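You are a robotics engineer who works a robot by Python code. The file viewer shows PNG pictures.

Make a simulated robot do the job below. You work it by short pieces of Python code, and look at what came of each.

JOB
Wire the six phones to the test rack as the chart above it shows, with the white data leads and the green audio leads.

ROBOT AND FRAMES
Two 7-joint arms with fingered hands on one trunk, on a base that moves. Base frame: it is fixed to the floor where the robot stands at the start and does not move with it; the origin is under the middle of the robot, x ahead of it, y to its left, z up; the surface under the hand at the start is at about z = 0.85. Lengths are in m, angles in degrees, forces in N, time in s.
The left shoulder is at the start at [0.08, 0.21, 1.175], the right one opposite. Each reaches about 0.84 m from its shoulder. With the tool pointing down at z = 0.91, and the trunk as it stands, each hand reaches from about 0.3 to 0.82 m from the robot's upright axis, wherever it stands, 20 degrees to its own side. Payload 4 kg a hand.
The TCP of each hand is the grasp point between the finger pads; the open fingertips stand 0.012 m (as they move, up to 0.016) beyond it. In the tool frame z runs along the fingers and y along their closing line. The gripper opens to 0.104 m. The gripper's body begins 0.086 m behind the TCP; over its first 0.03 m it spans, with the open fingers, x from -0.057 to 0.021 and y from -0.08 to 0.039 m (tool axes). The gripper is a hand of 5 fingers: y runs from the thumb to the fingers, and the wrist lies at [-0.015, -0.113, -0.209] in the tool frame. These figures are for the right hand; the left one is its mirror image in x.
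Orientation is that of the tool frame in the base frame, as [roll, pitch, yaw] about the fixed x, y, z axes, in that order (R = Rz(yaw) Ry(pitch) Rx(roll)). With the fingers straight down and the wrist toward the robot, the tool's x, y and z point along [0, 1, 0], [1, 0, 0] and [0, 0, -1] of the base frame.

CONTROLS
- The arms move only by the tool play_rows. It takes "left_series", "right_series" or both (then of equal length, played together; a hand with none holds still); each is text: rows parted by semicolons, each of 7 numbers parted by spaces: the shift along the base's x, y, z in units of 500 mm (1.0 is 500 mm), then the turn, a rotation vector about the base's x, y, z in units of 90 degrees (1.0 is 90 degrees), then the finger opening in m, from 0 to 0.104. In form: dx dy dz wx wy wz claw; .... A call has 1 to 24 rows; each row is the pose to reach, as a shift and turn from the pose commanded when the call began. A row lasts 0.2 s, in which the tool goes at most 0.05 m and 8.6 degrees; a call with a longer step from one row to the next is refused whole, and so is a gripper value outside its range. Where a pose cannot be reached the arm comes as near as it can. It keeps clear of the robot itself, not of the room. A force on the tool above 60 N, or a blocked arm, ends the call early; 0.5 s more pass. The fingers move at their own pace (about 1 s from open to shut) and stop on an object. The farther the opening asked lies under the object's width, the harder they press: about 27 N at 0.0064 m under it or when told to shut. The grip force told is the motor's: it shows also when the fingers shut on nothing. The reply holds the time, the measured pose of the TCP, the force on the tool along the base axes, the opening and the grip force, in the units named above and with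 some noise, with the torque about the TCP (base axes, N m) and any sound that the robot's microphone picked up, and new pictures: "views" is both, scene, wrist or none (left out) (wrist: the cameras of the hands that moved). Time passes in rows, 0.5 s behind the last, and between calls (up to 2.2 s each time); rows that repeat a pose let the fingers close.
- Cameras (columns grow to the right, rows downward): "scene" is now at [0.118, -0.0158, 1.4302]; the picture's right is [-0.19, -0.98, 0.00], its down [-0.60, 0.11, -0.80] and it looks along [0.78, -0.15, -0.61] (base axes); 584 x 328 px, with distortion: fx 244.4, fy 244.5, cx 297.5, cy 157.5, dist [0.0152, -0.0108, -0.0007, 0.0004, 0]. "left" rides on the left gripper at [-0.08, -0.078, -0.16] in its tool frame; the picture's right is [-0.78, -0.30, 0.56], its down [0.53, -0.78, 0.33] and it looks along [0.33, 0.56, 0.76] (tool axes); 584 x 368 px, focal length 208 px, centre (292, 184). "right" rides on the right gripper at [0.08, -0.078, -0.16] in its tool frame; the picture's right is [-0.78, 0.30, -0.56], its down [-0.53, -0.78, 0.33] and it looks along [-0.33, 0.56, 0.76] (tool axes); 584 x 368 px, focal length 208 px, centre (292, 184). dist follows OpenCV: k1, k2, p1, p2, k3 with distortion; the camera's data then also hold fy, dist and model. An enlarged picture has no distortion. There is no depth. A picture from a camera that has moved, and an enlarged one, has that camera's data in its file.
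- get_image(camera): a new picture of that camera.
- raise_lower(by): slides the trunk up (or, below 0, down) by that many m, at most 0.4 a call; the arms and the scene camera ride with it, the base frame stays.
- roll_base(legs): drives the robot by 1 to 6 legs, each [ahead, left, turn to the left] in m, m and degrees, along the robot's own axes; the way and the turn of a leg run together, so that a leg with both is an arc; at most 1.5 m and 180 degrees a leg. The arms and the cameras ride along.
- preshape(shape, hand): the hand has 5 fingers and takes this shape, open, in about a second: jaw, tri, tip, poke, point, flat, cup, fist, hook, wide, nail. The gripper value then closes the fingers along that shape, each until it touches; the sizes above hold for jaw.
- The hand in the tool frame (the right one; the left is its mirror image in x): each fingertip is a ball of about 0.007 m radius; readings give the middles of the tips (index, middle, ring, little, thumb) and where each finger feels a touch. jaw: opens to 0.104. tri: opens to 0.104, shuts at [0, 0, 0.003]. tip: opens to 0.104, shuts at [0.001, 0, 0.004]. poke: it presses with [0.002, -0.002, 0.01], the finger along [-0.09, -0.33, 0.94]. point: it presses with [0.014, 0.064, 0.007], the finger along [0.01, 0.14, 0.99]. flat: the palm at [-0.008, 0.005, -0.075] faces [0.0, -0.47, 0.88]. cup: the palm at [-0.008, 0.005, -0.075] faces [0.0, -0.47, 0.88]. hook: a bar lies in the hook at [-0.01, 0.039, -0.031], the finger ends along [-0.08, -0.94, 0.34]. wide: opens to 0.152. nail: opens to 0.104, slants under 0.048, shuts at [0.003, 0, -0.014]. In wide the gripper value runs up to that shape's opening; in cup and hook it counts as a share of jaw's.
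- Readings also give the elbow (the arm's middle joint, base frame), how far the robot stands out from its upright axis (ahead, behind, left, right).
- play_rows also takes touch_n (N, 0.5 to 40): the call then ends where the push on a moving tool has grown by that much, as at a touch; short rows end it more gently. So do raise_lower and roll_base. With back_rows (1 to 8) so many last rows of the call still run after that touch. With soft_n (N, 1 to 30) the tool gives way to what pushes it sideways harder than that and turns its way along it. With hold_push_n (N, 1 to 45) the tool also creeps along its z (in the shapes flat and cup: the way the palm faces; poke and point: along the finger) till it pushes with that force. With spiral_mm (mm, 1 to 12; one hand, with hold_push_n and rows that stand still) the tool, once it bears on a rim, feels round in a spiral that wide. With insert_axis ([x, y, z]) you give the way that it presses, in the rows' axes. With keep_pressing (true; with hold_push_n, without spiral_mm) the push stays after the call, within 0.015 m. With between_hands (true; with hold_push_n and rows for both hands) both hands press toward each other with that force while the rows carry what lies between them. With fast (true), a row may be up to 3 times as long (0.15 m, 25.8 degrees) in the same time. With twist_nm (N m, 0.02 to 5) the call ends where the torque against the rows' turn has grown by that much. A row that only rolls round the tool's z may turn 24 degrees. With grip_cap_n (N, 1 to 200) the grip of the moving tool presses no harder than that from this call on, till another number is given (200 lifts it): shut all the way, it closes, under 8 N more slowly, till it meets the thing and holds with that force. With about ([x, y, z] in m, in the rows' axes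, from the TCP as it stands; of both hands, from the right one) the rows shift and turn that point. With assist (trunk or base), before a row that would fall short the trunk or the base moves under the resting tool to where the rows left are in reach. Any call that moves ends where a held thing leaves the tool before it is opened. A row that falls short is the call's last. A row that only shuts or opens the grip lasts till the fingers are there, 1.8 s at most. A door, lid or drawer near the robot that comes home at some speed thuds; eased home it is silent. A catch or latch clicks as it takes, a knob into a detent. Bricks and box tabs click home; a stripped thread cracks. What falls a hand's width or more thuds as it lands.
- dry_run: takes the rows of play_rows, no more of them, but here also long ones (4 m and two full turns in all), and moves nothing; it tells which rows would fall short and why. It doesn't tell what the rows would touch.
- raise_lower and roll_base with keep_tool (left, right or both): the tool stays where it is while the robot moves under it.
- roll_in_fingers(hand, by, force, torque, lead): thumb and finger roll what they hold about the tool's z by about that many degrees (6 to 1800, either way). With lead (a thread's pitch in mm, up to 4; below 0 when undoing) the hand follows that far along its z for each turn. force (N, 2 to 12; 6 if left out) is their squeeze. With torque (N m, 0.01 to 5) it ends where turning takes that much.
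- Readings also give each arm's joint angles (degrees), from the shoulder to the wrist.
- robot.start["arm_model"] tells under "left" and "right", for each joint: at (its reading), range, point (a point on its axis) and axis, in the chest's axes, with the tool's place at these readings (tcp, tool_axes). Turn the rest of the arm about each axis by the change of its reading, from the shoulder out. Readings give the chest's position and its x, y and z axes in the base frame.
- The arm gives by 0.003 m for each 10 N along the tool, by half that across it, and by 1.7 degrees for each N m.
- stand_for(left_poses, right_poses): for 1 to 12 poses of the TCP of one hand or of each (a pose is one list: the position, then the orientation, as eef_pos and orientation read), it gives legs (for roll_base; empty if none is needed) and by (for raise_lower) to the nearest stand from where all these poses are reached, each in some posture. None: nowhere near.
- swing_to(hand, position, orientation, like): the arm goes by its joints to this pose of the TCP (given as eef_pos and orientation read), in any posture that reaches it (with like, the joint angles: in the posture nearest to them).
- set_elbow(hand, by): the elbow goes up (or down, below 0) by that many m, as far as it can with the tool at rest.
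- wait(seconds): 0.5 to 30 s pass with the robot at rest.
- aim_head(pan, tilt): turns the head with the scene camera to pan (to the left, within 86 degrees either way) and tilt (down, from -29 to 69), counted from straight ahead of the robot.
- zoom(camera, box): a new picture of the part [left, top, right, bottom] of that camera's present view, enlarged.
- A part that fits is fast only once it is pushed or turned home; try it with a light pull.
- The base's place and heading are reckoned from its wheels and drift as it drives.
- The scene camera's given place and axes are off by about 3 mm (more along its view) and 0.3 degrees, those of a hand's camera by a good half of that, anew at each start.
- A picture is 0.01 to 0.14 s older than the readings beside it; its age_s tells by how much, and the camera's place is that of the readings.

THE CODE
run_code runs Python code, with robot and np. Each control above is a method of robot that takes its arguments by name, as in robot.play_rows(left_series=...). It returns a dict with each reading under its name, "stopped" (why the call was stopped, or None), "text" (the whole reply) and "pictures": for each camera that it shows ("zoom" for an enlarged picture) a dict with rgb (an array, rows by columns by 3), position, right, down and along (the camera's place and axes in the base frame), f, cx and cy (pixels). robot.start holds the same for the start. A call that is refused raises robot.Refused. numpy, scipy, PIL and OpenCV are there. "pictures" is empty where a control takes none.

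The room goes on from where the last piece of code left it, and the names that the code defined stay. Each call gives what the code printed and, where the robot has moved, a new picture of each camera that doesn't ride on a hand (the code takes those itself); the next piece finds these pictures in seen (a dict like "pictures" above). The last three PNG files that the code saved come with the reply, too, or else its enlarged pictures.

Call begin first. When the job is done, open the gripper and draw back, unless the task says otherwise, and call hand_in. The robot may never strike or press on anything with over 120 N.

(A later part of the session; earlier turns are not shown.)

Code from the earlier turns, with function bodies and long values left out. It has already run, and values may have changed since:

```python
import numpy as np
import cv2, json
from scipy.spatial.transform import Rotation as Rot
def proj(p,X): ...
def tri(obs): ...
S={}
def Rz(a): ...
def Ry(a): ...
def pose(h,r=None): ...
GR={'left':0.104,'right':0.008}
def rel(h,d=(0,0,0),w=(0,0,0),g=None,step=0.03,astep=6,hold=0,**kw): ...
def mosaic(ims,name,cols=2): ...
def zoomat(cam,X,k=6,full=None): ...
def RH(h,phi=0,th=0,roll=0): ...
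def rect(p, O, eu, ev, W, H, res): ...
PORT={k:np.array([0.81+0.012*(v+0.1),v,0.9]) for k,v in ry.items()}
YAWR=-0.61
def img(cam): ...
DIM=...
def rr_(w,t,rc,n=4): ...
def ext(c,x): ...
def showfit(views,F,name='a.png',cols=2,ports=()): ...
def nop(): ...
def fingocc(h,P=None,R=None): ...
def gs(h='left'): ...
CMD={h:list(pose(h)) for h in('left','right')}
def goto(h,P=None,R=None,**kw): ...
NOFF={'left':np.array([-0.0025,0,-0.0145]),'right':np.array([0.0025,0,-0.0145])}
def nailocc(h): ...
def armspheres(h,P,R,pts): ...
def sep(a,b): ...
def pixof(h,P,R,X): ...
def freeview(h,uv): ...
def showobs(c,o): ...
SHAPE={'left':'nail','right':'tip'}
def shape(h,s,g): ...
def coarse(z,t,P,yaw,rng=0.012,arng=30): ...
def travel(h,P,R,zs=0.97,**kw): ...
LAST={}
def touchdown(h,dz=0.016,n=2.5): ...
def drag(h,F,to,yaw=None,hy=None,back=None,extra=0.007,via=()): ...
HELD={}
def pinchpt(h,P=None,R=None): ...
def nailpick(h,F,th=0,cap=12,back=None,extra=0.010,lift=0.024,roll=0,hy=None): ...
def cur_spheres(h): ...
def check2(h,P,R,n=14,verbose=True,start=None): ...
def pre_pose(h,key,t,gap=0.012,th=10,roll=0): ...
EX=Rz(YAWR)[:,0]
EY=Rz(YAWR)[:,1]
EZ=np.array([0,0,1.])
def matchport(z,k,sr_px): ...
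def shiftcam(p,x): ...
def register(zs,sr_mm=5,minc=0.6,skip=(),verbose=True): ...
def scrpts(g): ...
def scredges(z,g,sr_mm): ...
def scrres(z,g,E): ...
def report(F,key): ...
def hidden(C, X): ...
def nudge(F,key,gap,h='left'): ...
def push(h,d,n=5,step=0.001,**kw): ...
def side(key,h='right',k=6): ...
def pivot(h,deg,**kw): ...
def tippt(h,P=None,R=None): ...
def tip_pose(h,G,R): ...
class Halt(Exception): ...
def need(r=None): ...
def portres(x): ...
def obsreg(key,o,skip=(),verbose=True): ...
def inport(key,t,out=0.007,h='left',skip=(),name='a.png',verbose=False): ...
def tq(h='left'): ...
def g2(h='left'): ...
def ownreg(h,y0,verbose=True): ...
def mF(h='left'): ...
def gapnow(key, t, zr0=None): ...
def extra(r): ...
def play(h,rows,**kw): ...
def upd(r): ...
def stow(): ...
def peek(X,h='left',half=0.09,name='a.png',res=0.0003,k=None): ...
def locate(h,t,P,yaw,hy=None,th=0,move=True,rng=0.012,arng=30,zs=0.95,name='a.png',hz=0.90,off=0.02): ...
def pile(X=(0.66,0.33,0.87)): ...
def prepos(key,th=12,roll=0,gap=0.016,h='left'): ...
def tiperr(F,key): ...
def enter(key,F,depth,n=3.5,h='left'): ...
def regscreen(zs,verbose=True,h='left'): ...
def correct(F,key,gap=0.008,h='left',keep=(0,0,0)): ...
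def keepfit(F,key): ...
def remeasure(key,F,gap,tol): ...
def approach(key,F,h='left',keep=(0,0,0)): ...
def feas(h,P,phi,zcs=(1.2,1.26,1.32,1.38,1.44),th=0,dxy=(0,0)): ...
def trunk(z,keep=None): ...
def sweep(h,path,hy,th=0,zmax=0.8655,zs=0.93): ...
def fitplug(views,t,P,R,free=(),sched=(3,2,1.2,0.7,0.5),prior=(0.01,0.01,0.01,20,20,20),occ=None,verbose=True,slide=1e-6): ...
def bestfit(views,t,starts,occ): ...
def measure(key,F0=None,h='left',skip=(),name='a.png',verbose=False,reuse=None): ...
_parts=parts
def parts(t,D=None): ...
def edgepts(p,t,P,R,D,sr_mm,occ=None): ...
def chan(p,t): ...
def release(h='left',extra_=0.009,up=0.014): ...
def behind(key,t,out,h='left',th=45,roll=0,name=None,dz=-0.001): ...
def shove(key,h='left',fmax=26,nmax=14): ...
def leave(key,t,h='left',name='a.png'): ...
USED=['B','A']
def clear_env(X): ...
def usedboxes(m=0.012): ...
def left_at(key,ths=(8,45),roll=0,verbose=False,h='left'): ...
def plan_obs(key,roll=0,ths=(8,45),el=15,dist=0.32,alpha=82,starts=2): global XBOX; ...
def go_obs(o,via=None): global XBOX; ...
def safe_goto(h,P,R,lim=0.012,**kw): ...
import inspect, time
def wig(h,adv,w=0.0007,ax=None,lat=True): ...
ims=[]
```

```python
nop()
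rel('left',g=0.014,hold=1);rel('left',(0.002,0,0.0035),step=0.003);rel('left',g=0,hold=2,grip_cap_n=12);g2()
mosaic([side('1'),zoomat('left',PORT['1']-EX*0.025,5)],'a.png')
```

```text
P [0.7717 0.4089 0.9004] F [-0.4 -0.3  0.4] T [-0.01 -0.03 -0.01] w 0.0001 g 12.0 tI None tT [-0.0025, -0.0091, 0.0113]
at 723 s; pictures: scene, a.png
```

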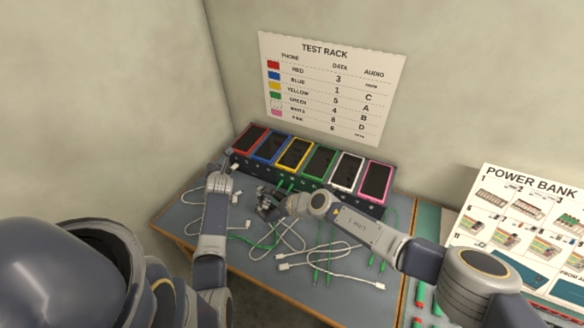

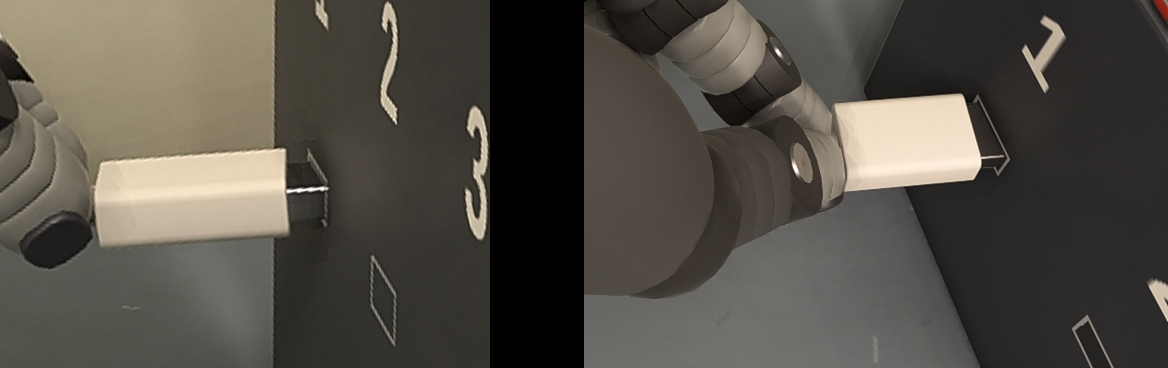

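```python
nop()
rel('left',(0.0015,-0.0025,0.0005),step=0.0015,hold=2);g2()
ims=[side('1'),zoomat('left',PORT['1']-EX*0.025,5)]
s=shove('1',fmax=20,nmax=6);g2();print(s)
mosaic(ims+[side('1'),zoomat('left',PORT['1']-EX*0.025,5)],'a.png')
```

```text
P [0.7735 0.4064 0.9016] F [-3.3 -0.4  0.9] T [ 0.01 -0.02  0.06] w 0.0001 g 11.8 tI None tT None 
   F [-7.3  0.8  1.4]  
   F [-11.8   0.5   2.1]  
   F [-13.2   1.4   1.6]  
   F [-16.1   1.5   1.3]  
   F [-18.7   0.8   1.8]  
   F [-18.2   0.7   1. ]  
 P [0.774  0.4103 0.8989] F [-18.2   0.7   1. ] T [-0.04  0.08  0.09] w 0.0001 g 12.3 tI [-0.003, 0.0022, 0.008] tT None 
False
at 731 s; pictures: scene, a.png
```

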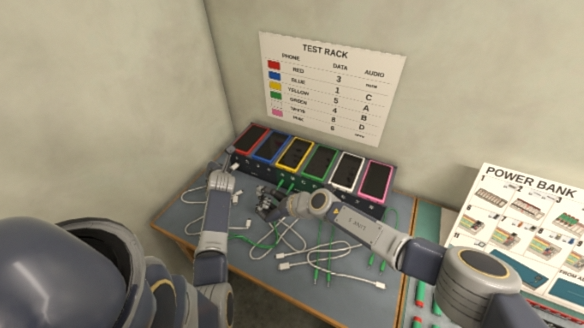

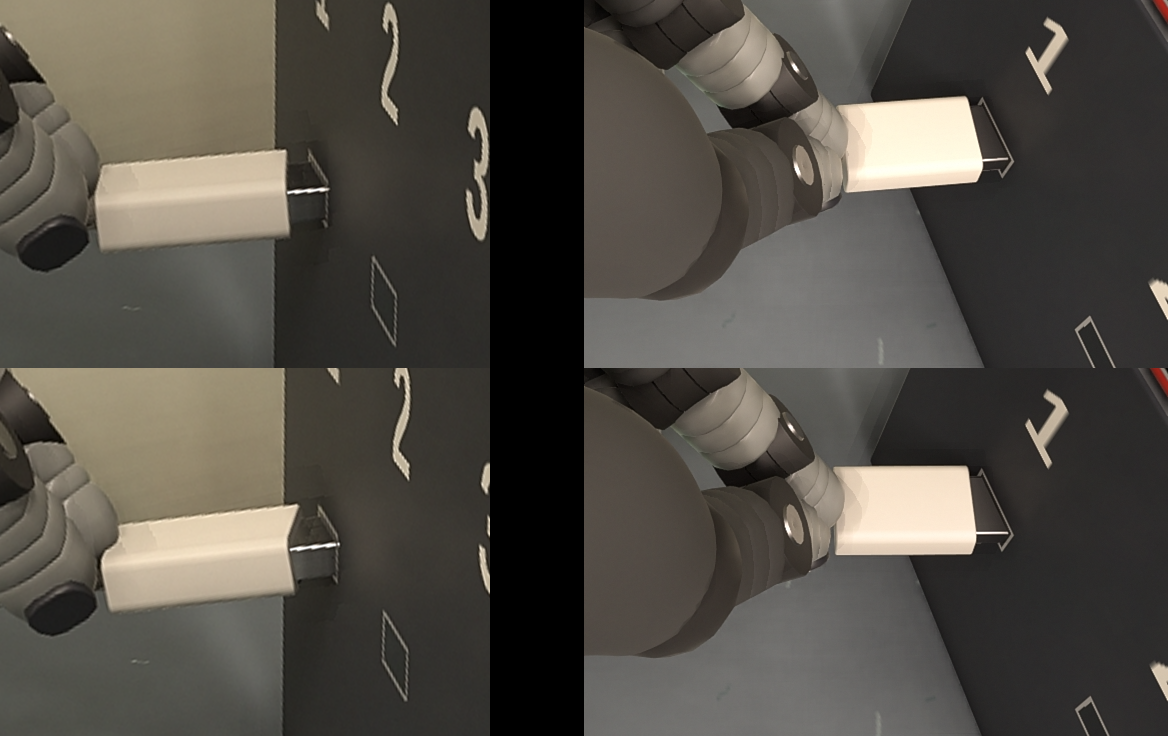

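```python
nop()
rel('left',-EX*0.004+[0,-0.002,0],step=0.002,hold=1);g2()
rel('left',-EX*0.004+[0,-0.002,0],step=0.002,hold=2);g2()
f=img('left');ims=[]
def enh(im,g=0.55): return (255*(im/255.)**g).astype(np.uint8)
for k in['2','3']:
    z=zoomat('left',PORT[k],6,f);ims.append(enh(rect(z,PORT[k]+EY*0.012+EZ*0.008,-EY,-EZ,480,320,0.00005)))
f=img('scene')
for k in['3','4']:
    z=zoomat('scene',PORT[k],6,f);ims.append(enh(rect(z,PORT[k]+EY*0.012+EZ*0.008,-EY,-EZ,480,320,0.00005)))
ims+=[side('1'),zoomat('left',PORT['1']-EX*0.025,5)]
mosaic(ims,'a.png')
```

```text
P [0.775  0.408  0.8992] F [-12.6   2.9   1.8] T [0.01 0.1  0.09] w 0.0001 g 12.3 tI [-0.0031, 0.0033, 0.0077] tT None 
 P [0.7727 0.4058 0.9001] F [-7.1  4.2  0.4] T [0.03 0.05 0.11] w 0.0001 g 12.3 tI None tT None
at 734 s; pictures: scene, a.png
```

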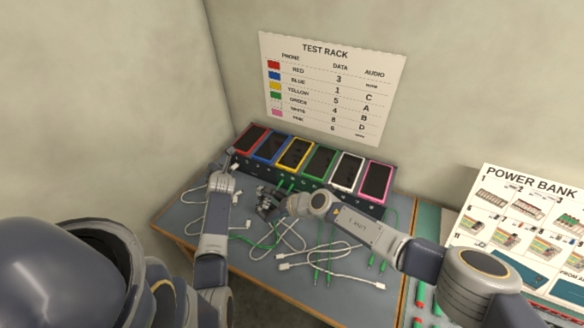

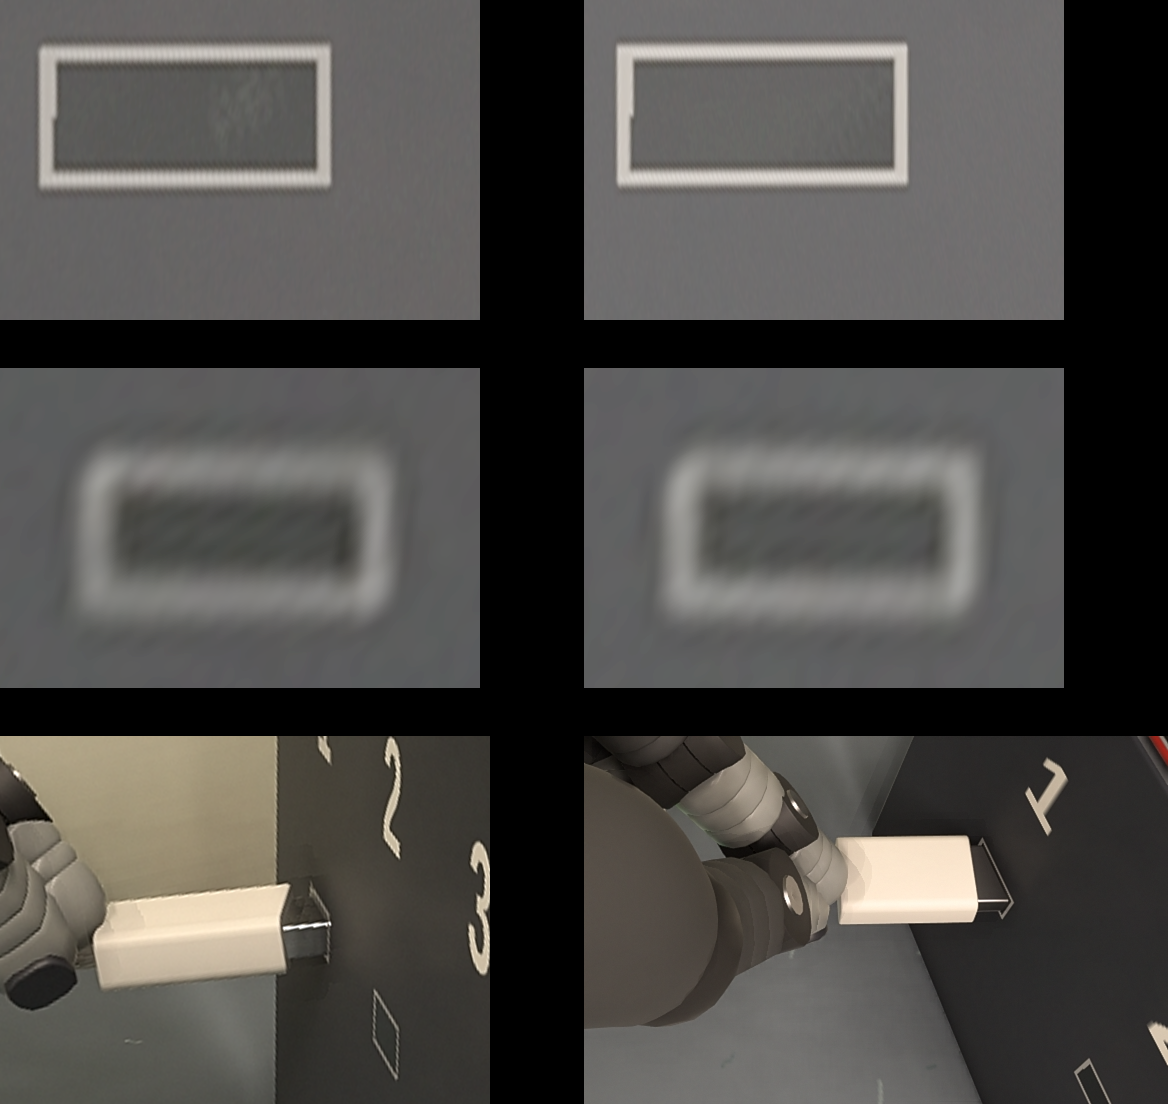

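```python
nop()
rel('left',-EX*0.004+[0,0.002,0],step=0.002,hold=1);g2()
rel('left',-EX*0.004,step=0.002,hold=1);g2()
CMD['left']=list(pose('left'))
rel('left',g=0.028,hold=1);rel('left',(0,0,0.012),step=0.006,hold=1)
Fp=inport('1','A',0.005,verbose=True)
```

```text
P [0.7728 0.4059 0.9014] F [-2.   1.3  0.4] T [-0.02  0.03  0.02] w 0.0001 g 11.7 tI None tT None 
 P [0.7698 0.4056 0.9011] F [-0.1 -0.3 -0.8] T [ 0.02  0.03 -0.01] w 0.0001 g 11.5 tI None tT None 
reg [ 2.5 -0.6  1.1 -0.2  1.4  2.1] 2:0.02 blueJ:0.11 2:0.07 3:0.04 4:0.04 blueJ:0.03 yellowC:0.03 yellowJ:0.04
reg [-0.3 -2.9 -1.   0.8  1.7  0.1] 2:0.03 3:0.04 blueC:0.00 2:0.03 redC:0.04 redJ:0.05
  inport 1: face-port mm [ 0.73  2.43 -1.17] rpy [-1.6 -6.9 -1. ] n [26, 71] [70, 64, 62] off [-2.  -3.3 -1.7]
at 738 s; pictures: scene, a.png
```

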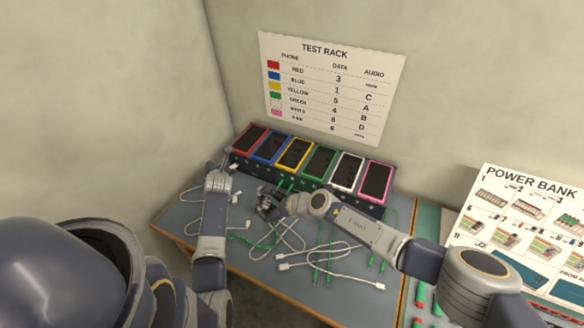

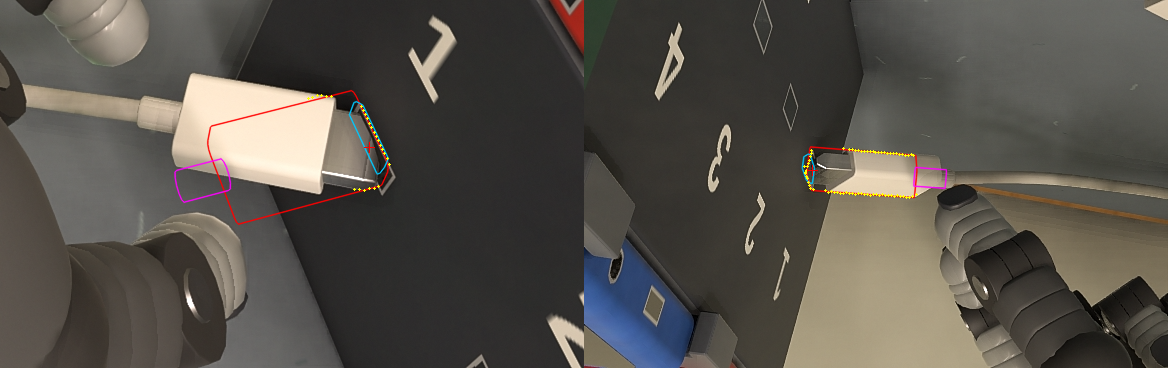

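```python
nop()
vs=list(Fp['views'])
starts=[]
for yw in(-20,-27):
    for d in(0.001,0.003):
        R=Rz(YAWR+yw)@Ry(-7);starts.append((PORT['1']+EX*d-R[:,0]*0.009,R))
F,ns=bestfit(vs,'A',starts,None);print(ns,F['sl']);report(F,'1');showfit(vs,F);print(F['P'])
```

```text
[155, 150, 105, 98] -8.931835558771048e-06
  tip-port mm [ 1.2  -2.11  0.53] rpy [  6.6 -16.5 -34.7]
[0.8083 0.4012 0.8959]
at 738 s; pictures: a.png
```

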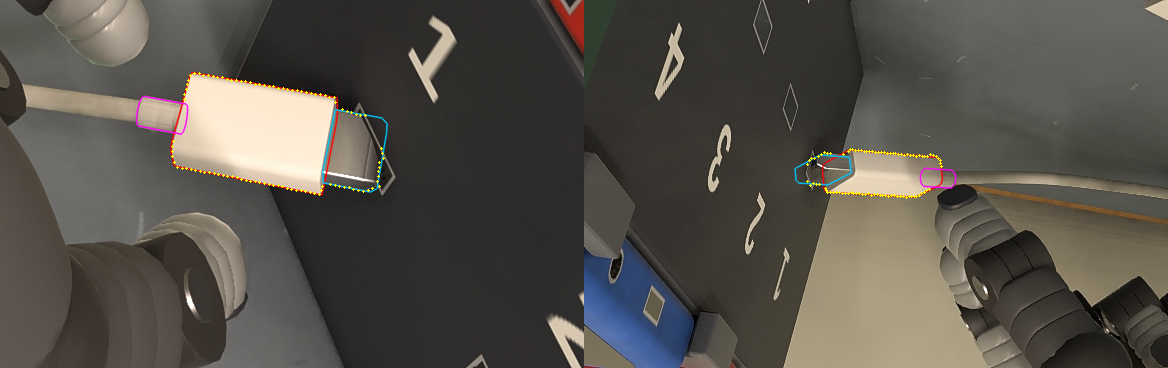

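```python
nop()
print(np.array(S['left_fingertips']))
Pm,Rm=pose('left');ft=np.array(S['left_fingertips'])
ims=[]
for v in vs:
    im=v['rgb'].copy()
    for c in ft[[0,4]]:
        X=Pm+Fp['off']+Rm@c;u=proj(v,X);r=0.007*v['f']/((X-v['position'])@v['along'])
        cv2.circle(im,(int(u[0]),int(u[1])),int(r),(0,255,0),1)
    ims.append(im)
mosaic(ims,'a.png')
```

```text
[[-0.0003  0.0216  0.0042]
 [ 0.0093 -0.0039 -0.0464]
 [ 0.0249 -0.0063 -0.0561]
 [ 0.0361 -0.0075 -0.0629]
 [-0.0005 -0.0223  0.0036]]
at 738 s; pictures: a.png
```

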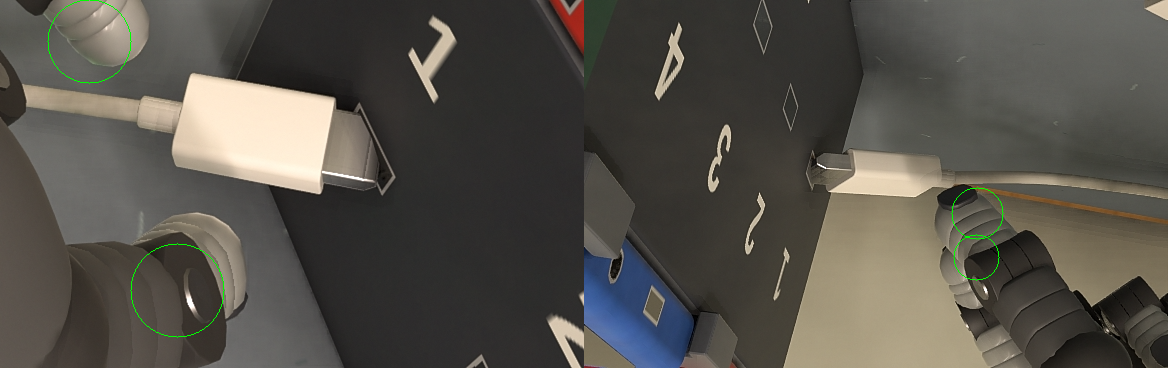

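```python
nop()
ims=[]
for v,c in((vs[0],(108,30)),(vs[0],(195,265)),(vs[1],(384,260)),(vs[1],(381,213))):
    x0,y0=c[0]-70,max(c[1]-70,0);im=cv2.resize(enh(v['rgb'][y0:y0+140,x0:x0+140],0.7),None,fx=4,fy=4,interpolation=cv2.INTER_CUBIC)
    for i in range(0,140,10):
        cv2.line(im,(i*4,0),(i*4,8),(255,0,0),1);cv2.line(im,(0,i*4),(8,i*4),(255,0,0),1)
        if i%20==0: cv2.putText(im,str(x0+i),(i*4,22),0,0.4,(255,255,0));cv2.putText(im,str(y0+i),(10,i*4+4),0,0.4,(255,255,0))
    ims.append(im)
mosaic(ims,'a.png');print(Pm,CMD['left'][0],Fp['off'])
```

```text
[0.7685 0.4052 0.9124] [0.7698 0.4056 0.9131] [-0.002  -0.0033 -0.0017]
at 738 s; pictures: a.png
```

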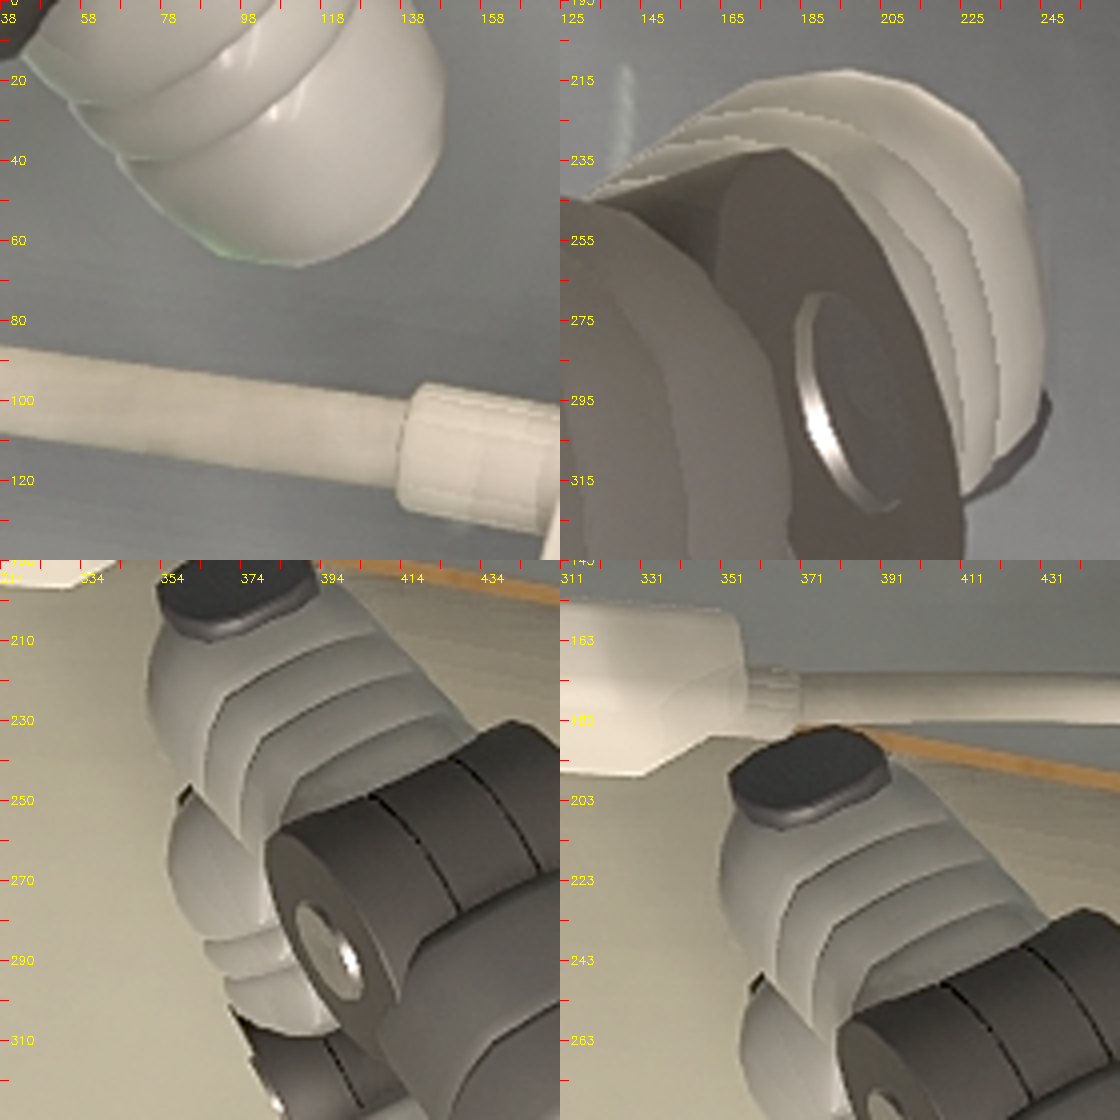

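```python
nop()
XI,e1=tri([(vs[0],107,26),(vs[1],380,265)]);XT,e2=tri([(vs[0],195,263),(vs[1],381,220)])
print(XI,e1,XT,e2)
for X,c,r in((XI,ft[0],40),(XT,ft[4],50)):
    print('vs reading',((X-(Pm+Rm@c))*1000).round(1),'vs CMD+off',((X-(CMD['left'][0]+Fp['off']+Rm@c))*1000).round(1),'tool',(Rm.T@(X-CMD['left'][0]-Fp['off'])*1000).round(1),'r',r/vs[0]['f']*((X-vs[0]['position'])@vs[0]['along']))
```

```text
[0.7729 0.4244 0.9105] [7.809944104182117e-05, 7.809944104174006e-05] [0.7724 0.3823 0.9099] [0.0003103668211594421, 0.00031036682115940053]
vs reading [ 1.1 -2.4  0.7] vs CMD+off [1.7 0.4 1.8] tool [-2.8 22.   4.1] r 0.006616692020110563
vs reading [ 1.2 -0.6 -0.2] vs CMD+off [1.8 2.2 0.9] tool [ -2.4 -20.1   4.3] r 0.007344890157476896
at 738 s; pictures: none, as the robot has not moved
```

```python
nop()
TIPC=np.array([-0.0026,0.001,0.0042])
def tip_pose(h,G,R): return np.array(G)-R@TIPC
off=np.array([-0.0015,-0.0035,-0.001])
G=F['P']-F['R'][:,0]*0.018;R=RH('left',-25,45);P=tip_pose('left',G-off,R)
W,q=check2('left',P+[0,0,0.018],R)
if W[0]<0.002 and W[3]>0.01:
    rel('left',(0,0,0.004),g=0.026)
    goto('left',P+[-0.002,0,0.018],R,step=0.01);need();goto('left',P,R,step=0.005,hold=1);g2()
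    ims=[side('1'),zoomat('left',G,5)]
    mosaic(ims,'a.png')
```

```text
check2 left err 0.0000 marg 59 env -0.003 other 0.055 q [ 43.  25.  -0.  61.  30. -36.  22.]
 P [0.7909 0.4149 0.8914] F [ 0.2 -0.3  0.6] T [ 0.    0.03 -0.01] w 0.022 g 0.1 tI None tT None
at 741 s; pictures: scene, a.png
```

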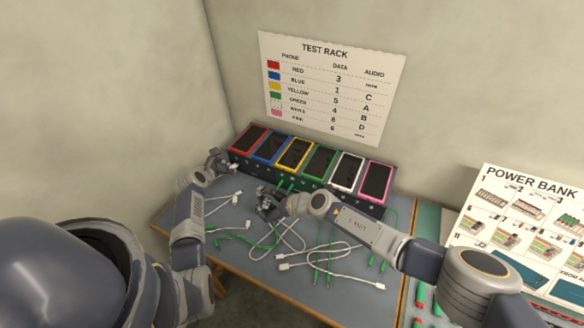

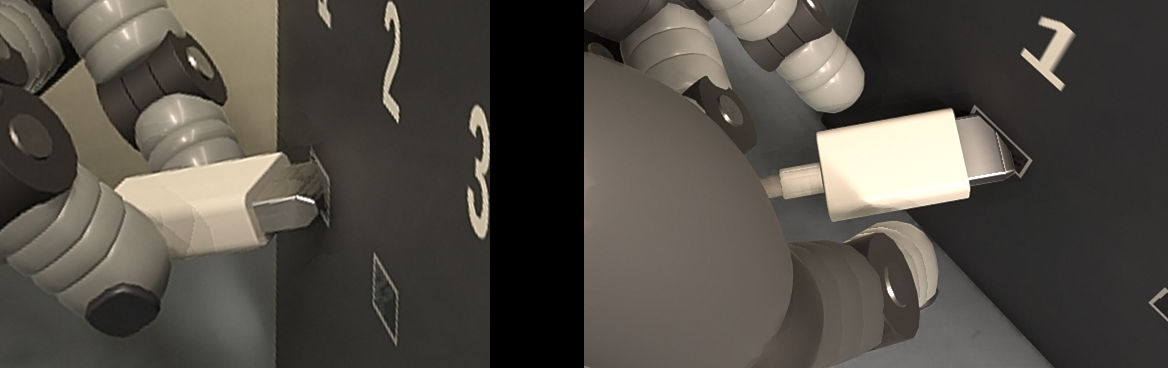

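```python
nop()
rel('left',(0.001,0,0.0007));rel('left',g=0,hold=2,grip_cap_n=7);gs()
mosaic([side('1'),zoomat('left',G,5)],'a.png')
```

```text
P [0.7908 0.4155 0.8931] F [-0.3 -0.5  0.1] w 0.0105 g 6.0 I [-0.0008, 0.0116, 0.004] T [0.0004, -0.0144, 0.0036] touch [[-0.0004, 0.008, 0.0045], None, None, None, [-0.001, -0.0091, 0.0029]]
at 743 s; pictures: scene, a.png
```

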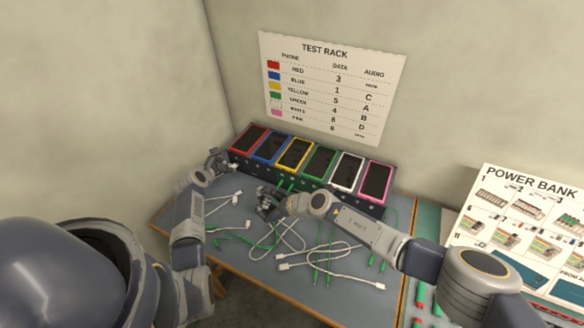

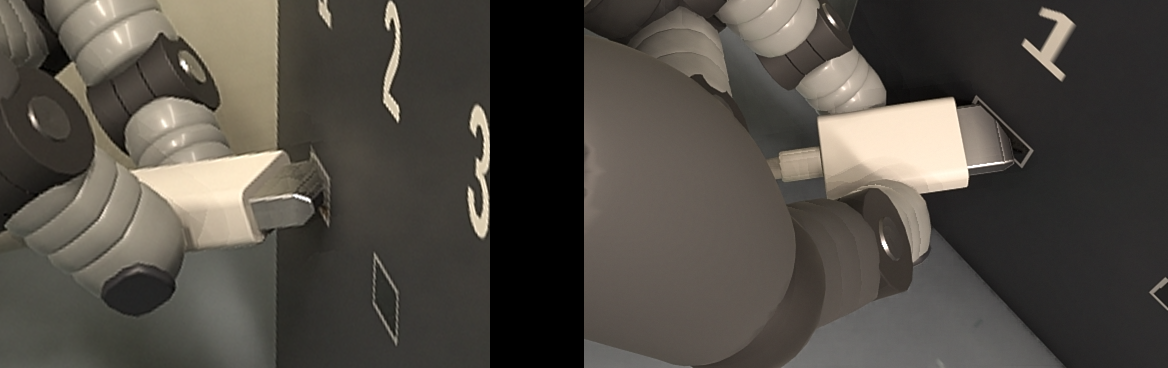

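```python
nop()
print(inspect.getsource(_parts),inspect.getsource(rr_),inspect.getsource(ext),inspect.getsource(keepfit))
_nailocc=nailocc
def nailocc(h): return _nailocc(h) if SHAPE[h]=='nail' else fingocc(h)
def pinchpt(h,P=None,R=None):
    if P is None: P,R=CMD[h]
    return P+R@((NOFF[h]+[0,-0.0012,0.005]) if SHAPE[h]=='nail' else TIPC)
HELD['left']=dict(t='A',back=0.018);USED.remove('1')
rel('left',g=0,hold=1,grip_cap_n=14)
rel('left',-Rz(-30)[:,0]*0.008,step=0.003);gs()
R=RH('left',3,32);goto('left',tip_pose('left',PORT['1']-EX*(0.018+0.009+0.012)-off,R),R,step=0.008,hold=1);gs()
F=measure('1',verbose=True)
```

```text
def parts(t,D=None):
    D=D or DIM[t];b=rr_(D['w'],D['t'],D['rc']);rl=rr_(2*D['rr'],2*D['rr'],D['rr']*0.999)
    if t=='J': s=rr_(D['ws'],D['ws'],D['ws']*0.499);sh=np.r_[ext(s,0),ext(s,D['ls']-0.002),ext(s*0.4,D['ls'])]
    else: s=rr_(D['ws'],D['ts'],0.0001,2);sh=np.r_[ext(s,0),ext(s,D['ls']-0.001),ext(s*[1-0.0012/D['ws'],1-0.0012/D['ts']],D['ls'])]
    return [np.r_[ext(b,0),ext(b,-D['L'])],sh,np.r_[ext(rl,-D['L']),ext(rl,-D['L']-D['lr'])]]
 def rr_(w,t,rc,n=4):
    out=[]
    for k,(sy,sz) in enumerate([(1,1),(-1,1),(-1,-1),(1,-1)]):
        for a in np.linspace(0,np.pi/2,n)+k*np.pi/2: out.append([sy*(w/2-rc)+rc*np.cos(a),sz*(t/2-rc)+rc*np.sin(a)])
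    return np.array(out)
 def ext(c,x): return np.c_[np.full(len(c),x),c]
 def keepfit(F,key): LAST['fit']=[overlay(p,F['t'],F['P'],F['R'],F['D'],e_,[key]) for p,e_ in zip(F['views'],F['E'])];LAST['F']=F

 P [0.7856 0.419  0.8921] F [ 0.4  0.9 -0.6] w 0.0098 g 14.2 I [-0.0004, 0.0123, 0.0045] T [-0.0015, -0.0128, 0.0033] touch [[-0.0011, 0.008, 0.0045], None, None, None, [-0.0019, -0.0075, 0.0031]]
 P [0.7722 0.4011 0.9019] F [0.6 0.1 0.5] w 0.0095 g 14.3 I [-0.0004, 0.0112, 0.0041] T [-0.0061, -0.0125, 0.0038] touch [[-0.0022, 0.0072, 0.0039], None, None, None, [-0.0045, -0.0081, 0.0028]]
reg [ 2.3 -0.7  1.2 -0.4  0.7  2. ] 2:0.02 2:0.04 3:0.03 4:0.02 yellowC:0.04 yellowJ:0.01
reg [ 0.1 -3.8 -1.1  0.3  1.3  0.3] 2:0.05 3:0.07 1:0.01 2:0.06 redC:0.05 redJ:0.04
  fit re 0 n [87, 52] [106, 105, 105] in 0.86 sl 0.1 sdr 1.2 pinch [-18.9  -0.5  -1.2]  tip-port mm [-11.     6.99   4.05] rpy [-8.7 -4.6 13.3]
at 747 s; pictures: scene, a.png
```

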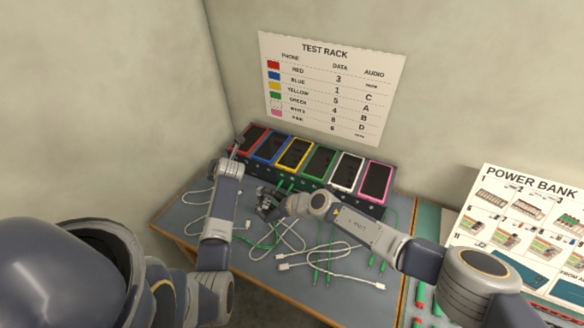

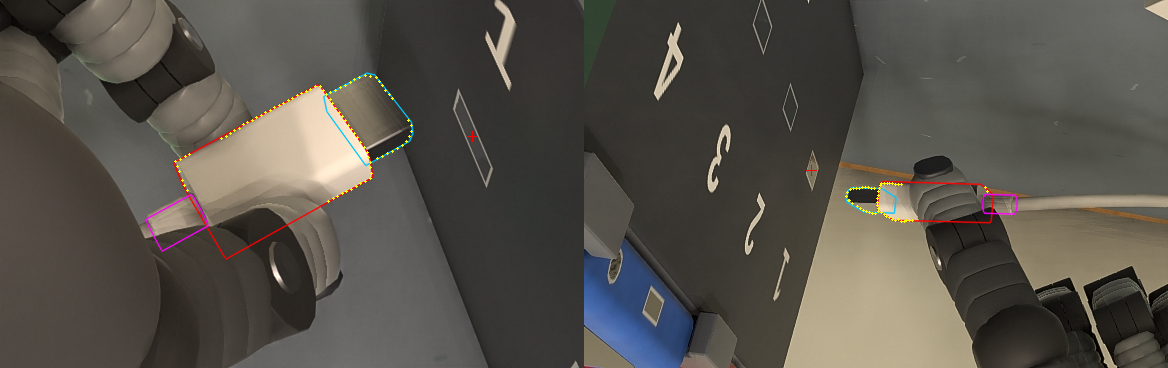

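```python
nop()
def _parts(t,D=None):
    D=D or DIM[t];b=rr_(D['w'],D['t'],D['rc']);rl=rr_(2*D['rr'],2*D['rr'],D['rr']*0.999)
    if t=='J': s=rr_(D['ws'],D['ws'],D['ws']*0.499);sh=np.r_[ext(s,0),ext(s,D['ls']-0.002),ext(s*0.4,D['ls'])]
    else:
        s=rr_(D['ws'],D['ts'],0.0001,2);lc,c={'A':(0.0027,0.0024),'C':(0.002,0.0014)}[t]
        if D['ls']<0.004: lc,c=0.0005,0.0001
        sh=np.r_[ext(s,0),ext(s,D['ls']-lc),ext(s*[1-c/D['ws'],1-c/D['ts']],D['ls'])]
    return [np.r_[ext(b,0),ext(b,-D['L'])],sh,np.r_[ext(rl,-D['L']),ext(rl,-D['L']-D['lr'])]]
rel('left',g=0,hold=2,grip_cap_n=22);gs()
F=measure('1',F,name=None)
try: F=approach('1',F)
except Halt as e: print('HALT',e)
gs();mosaic(LAST['fit'],'a.png')
```

```text
P [0.7723 0.401  0.9018] F [ 0.4  0.2 -0. ] w 0.0086 g 22.1 I [-0.0004, 0.0112, 0.0041] T [-0.0017, -0.0128, 0.0027] touch [[-0.0016, 0.0081, 0.0042], None, None, None, [-0.0035, -0.0087, 0.0023]]
  fit re 0 n [73, 58] [100, 99, 98] in 0.86 sl 0.2 sdr 0.9 pinch [-17.7  -1.1  -0.8]  tip-port mm [-11.43   4.08   3.24] rpy [-7.8 -4.3  6.7]
  fit re 0 n [55, 66] [83, 76, 64] in 0.84 sl 2.8 sdr 0.6 pinch [-17.    2.9  -3.4]  tip-port mm [-14.27  -8.95  -0.46] rpy [-20.    6.4 -13.4]
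HALT implausible [-0.0023 -0.009  -0.0005]
 P [0.7716 0.3999 0.8996] F [-0.5 -0.4  1.5] w 0.0081 g 22.2 I [-0.0004, 0.0112, 0.0041] T [0.003, -0.0119, 0.0015] touch [[-0.0003, 0.0074, 0.0042], None, None, None, [0.0023, -0.0071, 0.0031]]
at 749 s; pictures: scene, a.png
```

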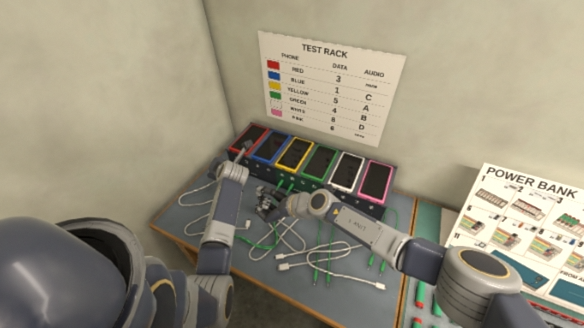

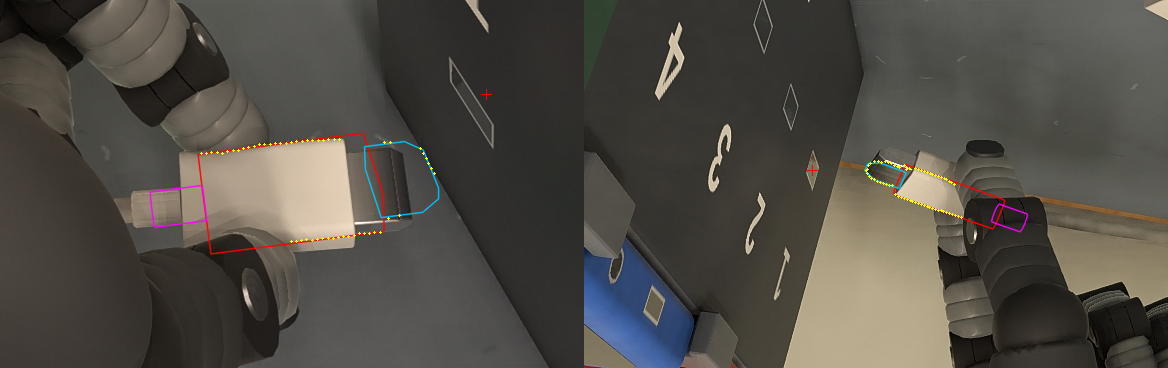

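```python
nop()
for i in range(3):
    rel('left',g=0,hold=1,grip_cap_n=10);gs()
F=measure('1')
```

```text
P [0.7715 0.3999 0.8996] F [ 0.1  0.  -0.2] w 0.009 g 10.6 I [-0.0004, 0.0112, 0.0041] T [0.0005, -0.0146, 0.0032] touch [[0.0003, 0.0064, 0.0039], None, None, None, [-0.0016, -0.0089, 0.0029]]
 P [0.7715 0.3999 0.8995] F [ 0.3  0.1 -0. ] w 0.0097 g 10.1 I [-0.0004, 0.0112, 0.0041] T [0.0005, -0.0146, 0.0032] touch [[-0.0006, 0.0071, 0.0044], None, None, None, [-0.001, -0.0093, 0.0024]]
 P [0.7715 0.3999 0.8995] F [ 0.1 -0.2  0.1] w 0.0097 g 10.2 I [-0.0004, 0.0112, 0.0041] T [0.0005, -0.0146, 0.0032] touch [[-0.0007, 0.0067, 0.0041], None, None, None, [-0.001, -0.0092, 0.0031]]
  fit re 0 n [101, 65] [125, 123, 123] in 0.90 sl -0.1 sdr 0.8 pinch [-18.    0.   -1.7]  tip-port mm [-12.8   -5.7   -0.78] rpy [ 5.   1.4 -8.8]
at 751 s; pictures: scene, a.png
```

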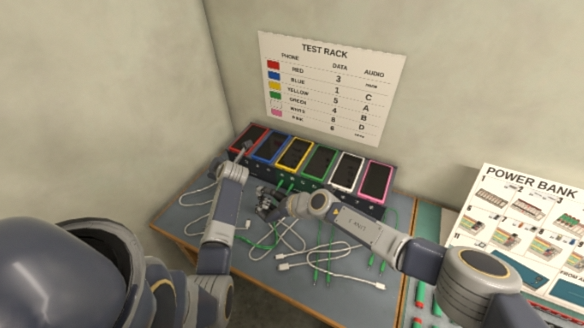

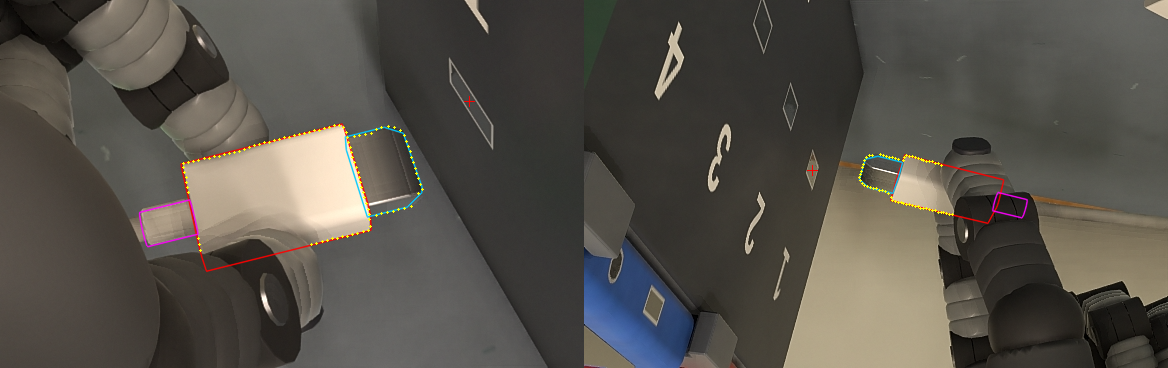

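```python
nop()
try:
    F=approach('1',F);gs()
    r=enter('1',F,0.006,n=4);g2()
    F=measure('1',F,name=None);keepfit(F,'1')
except Halt as e: print('HALT',e)
mosaic(LAST['fit']+[side('1')],'a.png')
```

```text
fit re 0 n [97, 62] [128, 128, 128] in 0.95 sl -0.4 sdr 0.7 pinch [-17.6   2.1  -0.2]  tip-port mm [-12.68  -0.82  -0.2 ] rpy [ 0.4 -0.9 -0.9]
  fit re 0 n [98, 63] [124, 122, 121] in 0.95 sl 0.5 sdr 0.8 pinch [-17.6   0.5  -0.3]  tip-port mm [-4.76 -0.04 -0.11] rpy [0.1 0.4 0.4]
  fit re 0 n [98, 64] [124, 122, 121] in 0.94 sl 0.4 sdr 0.8 pinch [-17.3   1.   -2. ]  tip-port mm [-3.62 -0.27  0.07] rpy [-0.1  0.4  0.3]
 P [0.7817 0.4018 0.8999] F [ 0.5 -0.2 -0.9] w 0.0097 g 9.6 I [-0.0004, 0.0112, 0.0041] T [0.0005, -0.0146, 0.0032] touch [[-0.0013, 0.0074, 0.0044], None, None, None, [-0.0013, -0.0091, 0.0039]]
push stopped in row 10 (left hand): the force on the tool changed [] P [0.7862 0.4024 0.9013] F [-3.1  0.4  0.1] w 0.0097 g 10.0 I [-0.0004, 0.0112, 0.0041] T [-0.0005, -0.0147, 0.0025] touch [[-0.0016, 0.0068, 0.0044], None, None, None, [-0.0012, -0.0091, 0.0027]]
 P [0.7862 0.4024 0.9013] F [-3.1  0.4  0.1] T [ 0.01  0.01 -0.02] w 0.0097 g 10.0 tI [-0.0016, 0.0068, 0.0044] tT [-0.0012, -0.0091, 0.0027] 
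  fit re 0 n [84, 56] [105, 104, 104] in 0.91 sl 0.7 sdr 0.8 pinch [-18.1   2.7  -0.8]  tip-port mm [ 2.29 -1.03  0.71] rpy [ 0.4 -1.  -0.4]
at 756 s; pictures: scene, a.png
```

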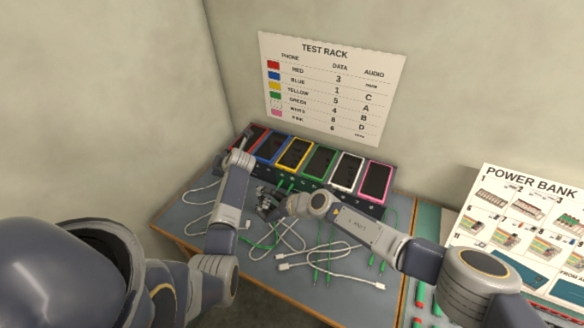

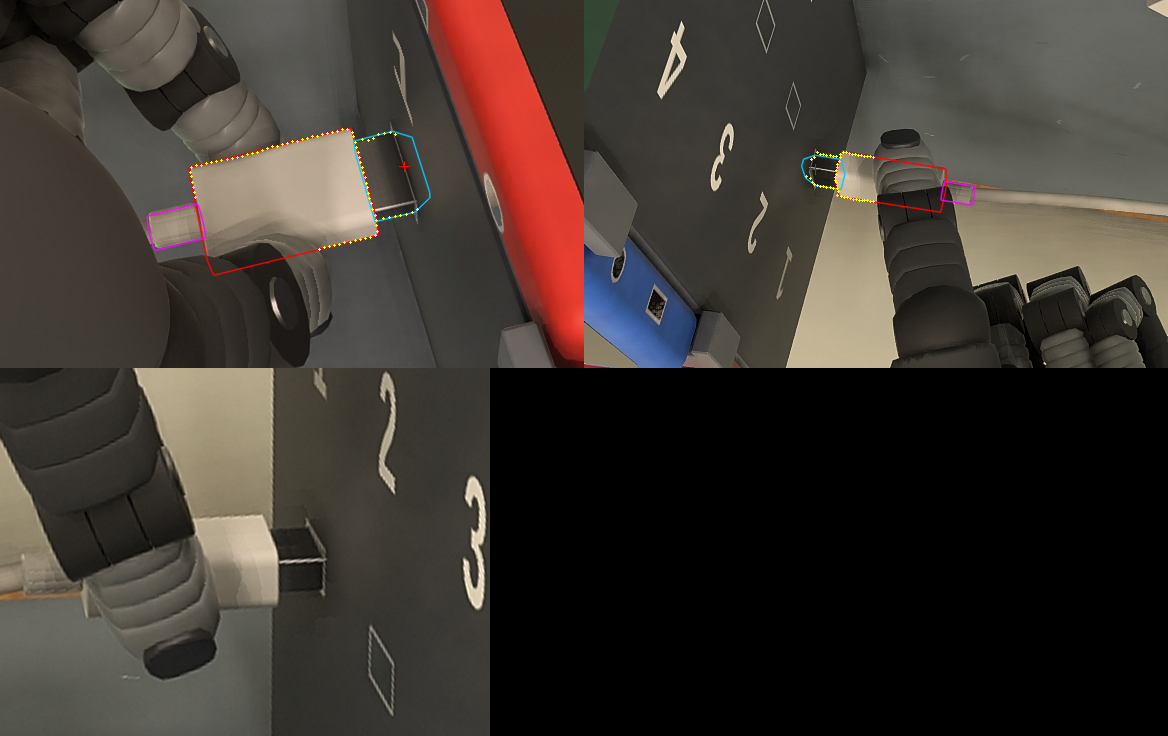

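```python
nop()
def stepin(adv,w=0.0008,h='left',d0=(0,0,0),**kw):
    d=EX*adv+np.array(d0);g=GR[h]
    rows=[(d*0.5+EY*w,(0,0,0),g),(d*0.8+EZ*w,(0,0,0),g),(d-EY*w,(0,0,0),g),(d-EZ*w,(0,0,0),g),(d,(0,0,0),g),(d,(0,0,0),g),(d,(0,0,0),g)]
    C=CMD[h][0].copy(),CMD[h][1].copy();r=play(h,rows,**kw)
    if not r['stopped']: CMD[h]=[C[0]+d,C[1]]
    print(f"  F {mF(h).round(1)} g {S[h+'_grasp_force']} T {S[h+'_fingertips'][4]}",r.get('heard') or '',r['stopped'] or '');return r
ims=[]
for i in range(4):
    r=stepin(0.003,grip_cap_n=[16,22,27,27][i])
    F=measure('1',F,name=None,reuse=False);keepfit(F,'1');ims+=LAST['fit']
    a=Rot.from_matrix(Rz(YAWR).T@F['R']).as_euler('xyz',degrees=True)
    if r.get('heard') or np.abs(a[1:]).max()>6: break
mosaic(ims[-4:],'a.png')
```

```text
F [-6.5 -0.2  0.6] g 15.8 T [0.001, -0.0138, 0.0033]  
  fit re 0 n [80, 54] [100, 99, 96] in 0.89 sl 0.5 sdr 0.9 pinch [-15.9  -0.1  -0.6]  tip-port mm [ 2.53 -0.95  0.61] rpy [ 0.  -1.2 -0.3]
  F [-8.4 -0.3  0.5] g 22.0 T [0.001, -0.0138, 0.0033]  
  fit re 0 n [80, 52] [97, 97, 87] in 0.89 sl 0.6 sdr 1.0 pinch [-16.1   0.1  -1.7]  tip-port mm [ 2.88 -1.14  0.86] rpy [-0.9 -3.2 -2.6]
  F [-11.4  -0.7   0.8] g 26.8 T [0.0011, -0.013, 0.0033]  
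  fit re 0 n [61, 47] [89, 88, 87] in 0.94 sl 0.5 sdr 0.9 pinch [-15.1  -0.5  -0.7]  tip-port mm [ 4.41 -1.29  0.79] rpy [-1.  -3.1 -3.4]
  F [-14.7  -1.5   2. ] g 26.9 T [0.0021, -0.0132, 0.0031]  
  fit re 0 n [54, 41] [72, 71, 71] in 0.88 sl 1.1 sdr 1.0 pinch [-15.3  -0.1  -1.8]  tip-port mm [ 5.29 -1.35  0.67] rpy [-1.4 -2.4 -4.2]
at 762 s; pictures: scene, a.png
```

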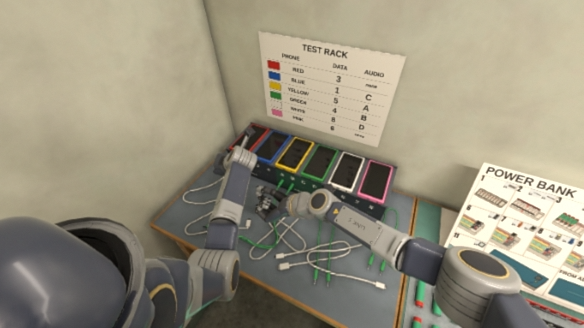

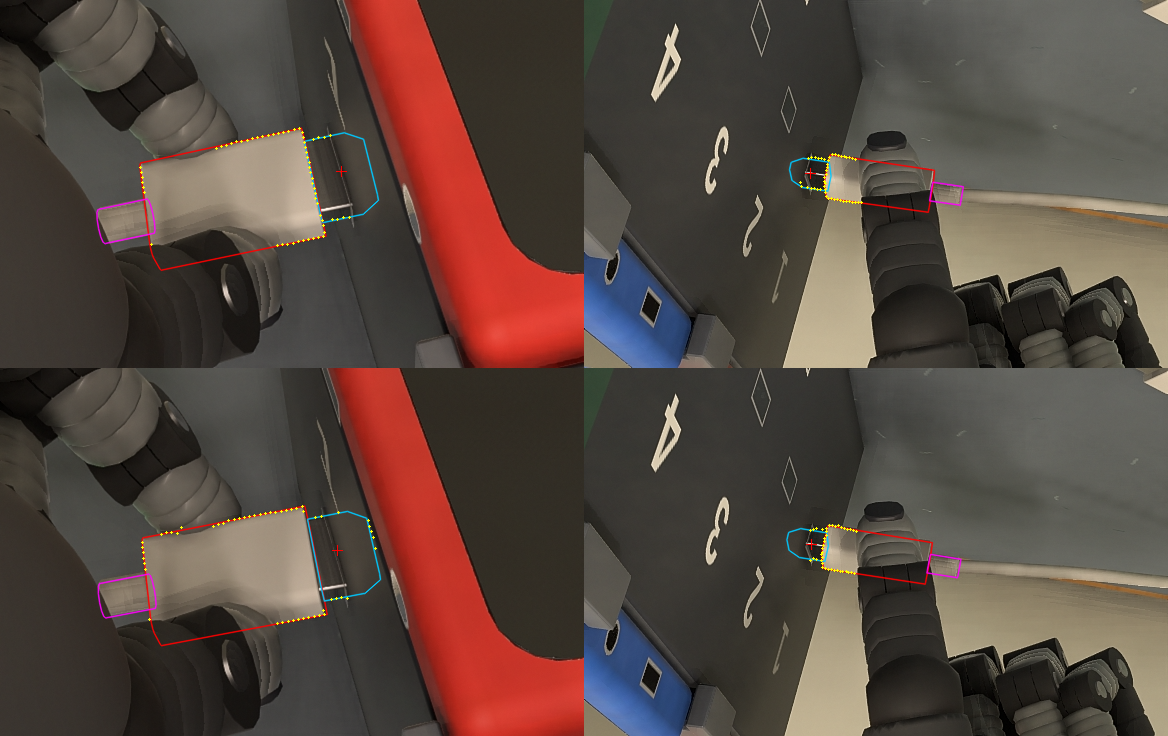

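```python
nop()
ims=[]
for i in range(3):
    F_=mF();r=stepin(0.002,d0=[0,-0.0007 if i==0 else 0,0.0004 if F_[2]>1.5 else 0],w=0.001)
    F=measure('1',F,name=None,reuse=False);keepfit(F,'1');ims+=LAST['fit']
    a=Rot.from_matrix(Rz(YAWR).T@F['R']).as_euler('xyz',degrees=True)
    if r.get('heard') or np.abs(a[1:]).max()>7 or tiperr(F,'1')[0]>0.0085: break
mosaic(ims[-2:]+[side('1')],'a.png')
```

```text
>> ['heard: snap']
  F [-12.7  -2.6   1.2] g 27.5 T [0.0001, -0.014, 0.0024] snap 
  fit re 0 n [63, 32] [74, 59, 57] in 0.92 sl 0.5 sdr 1.2 pinch [-14.2  -0.5  -1.1]  tip-port mm [ 8.98 -1.21  0.93] rpy [-1.1 -2.5 -0.7]
at 764 s; pictures: scene, a.png
```

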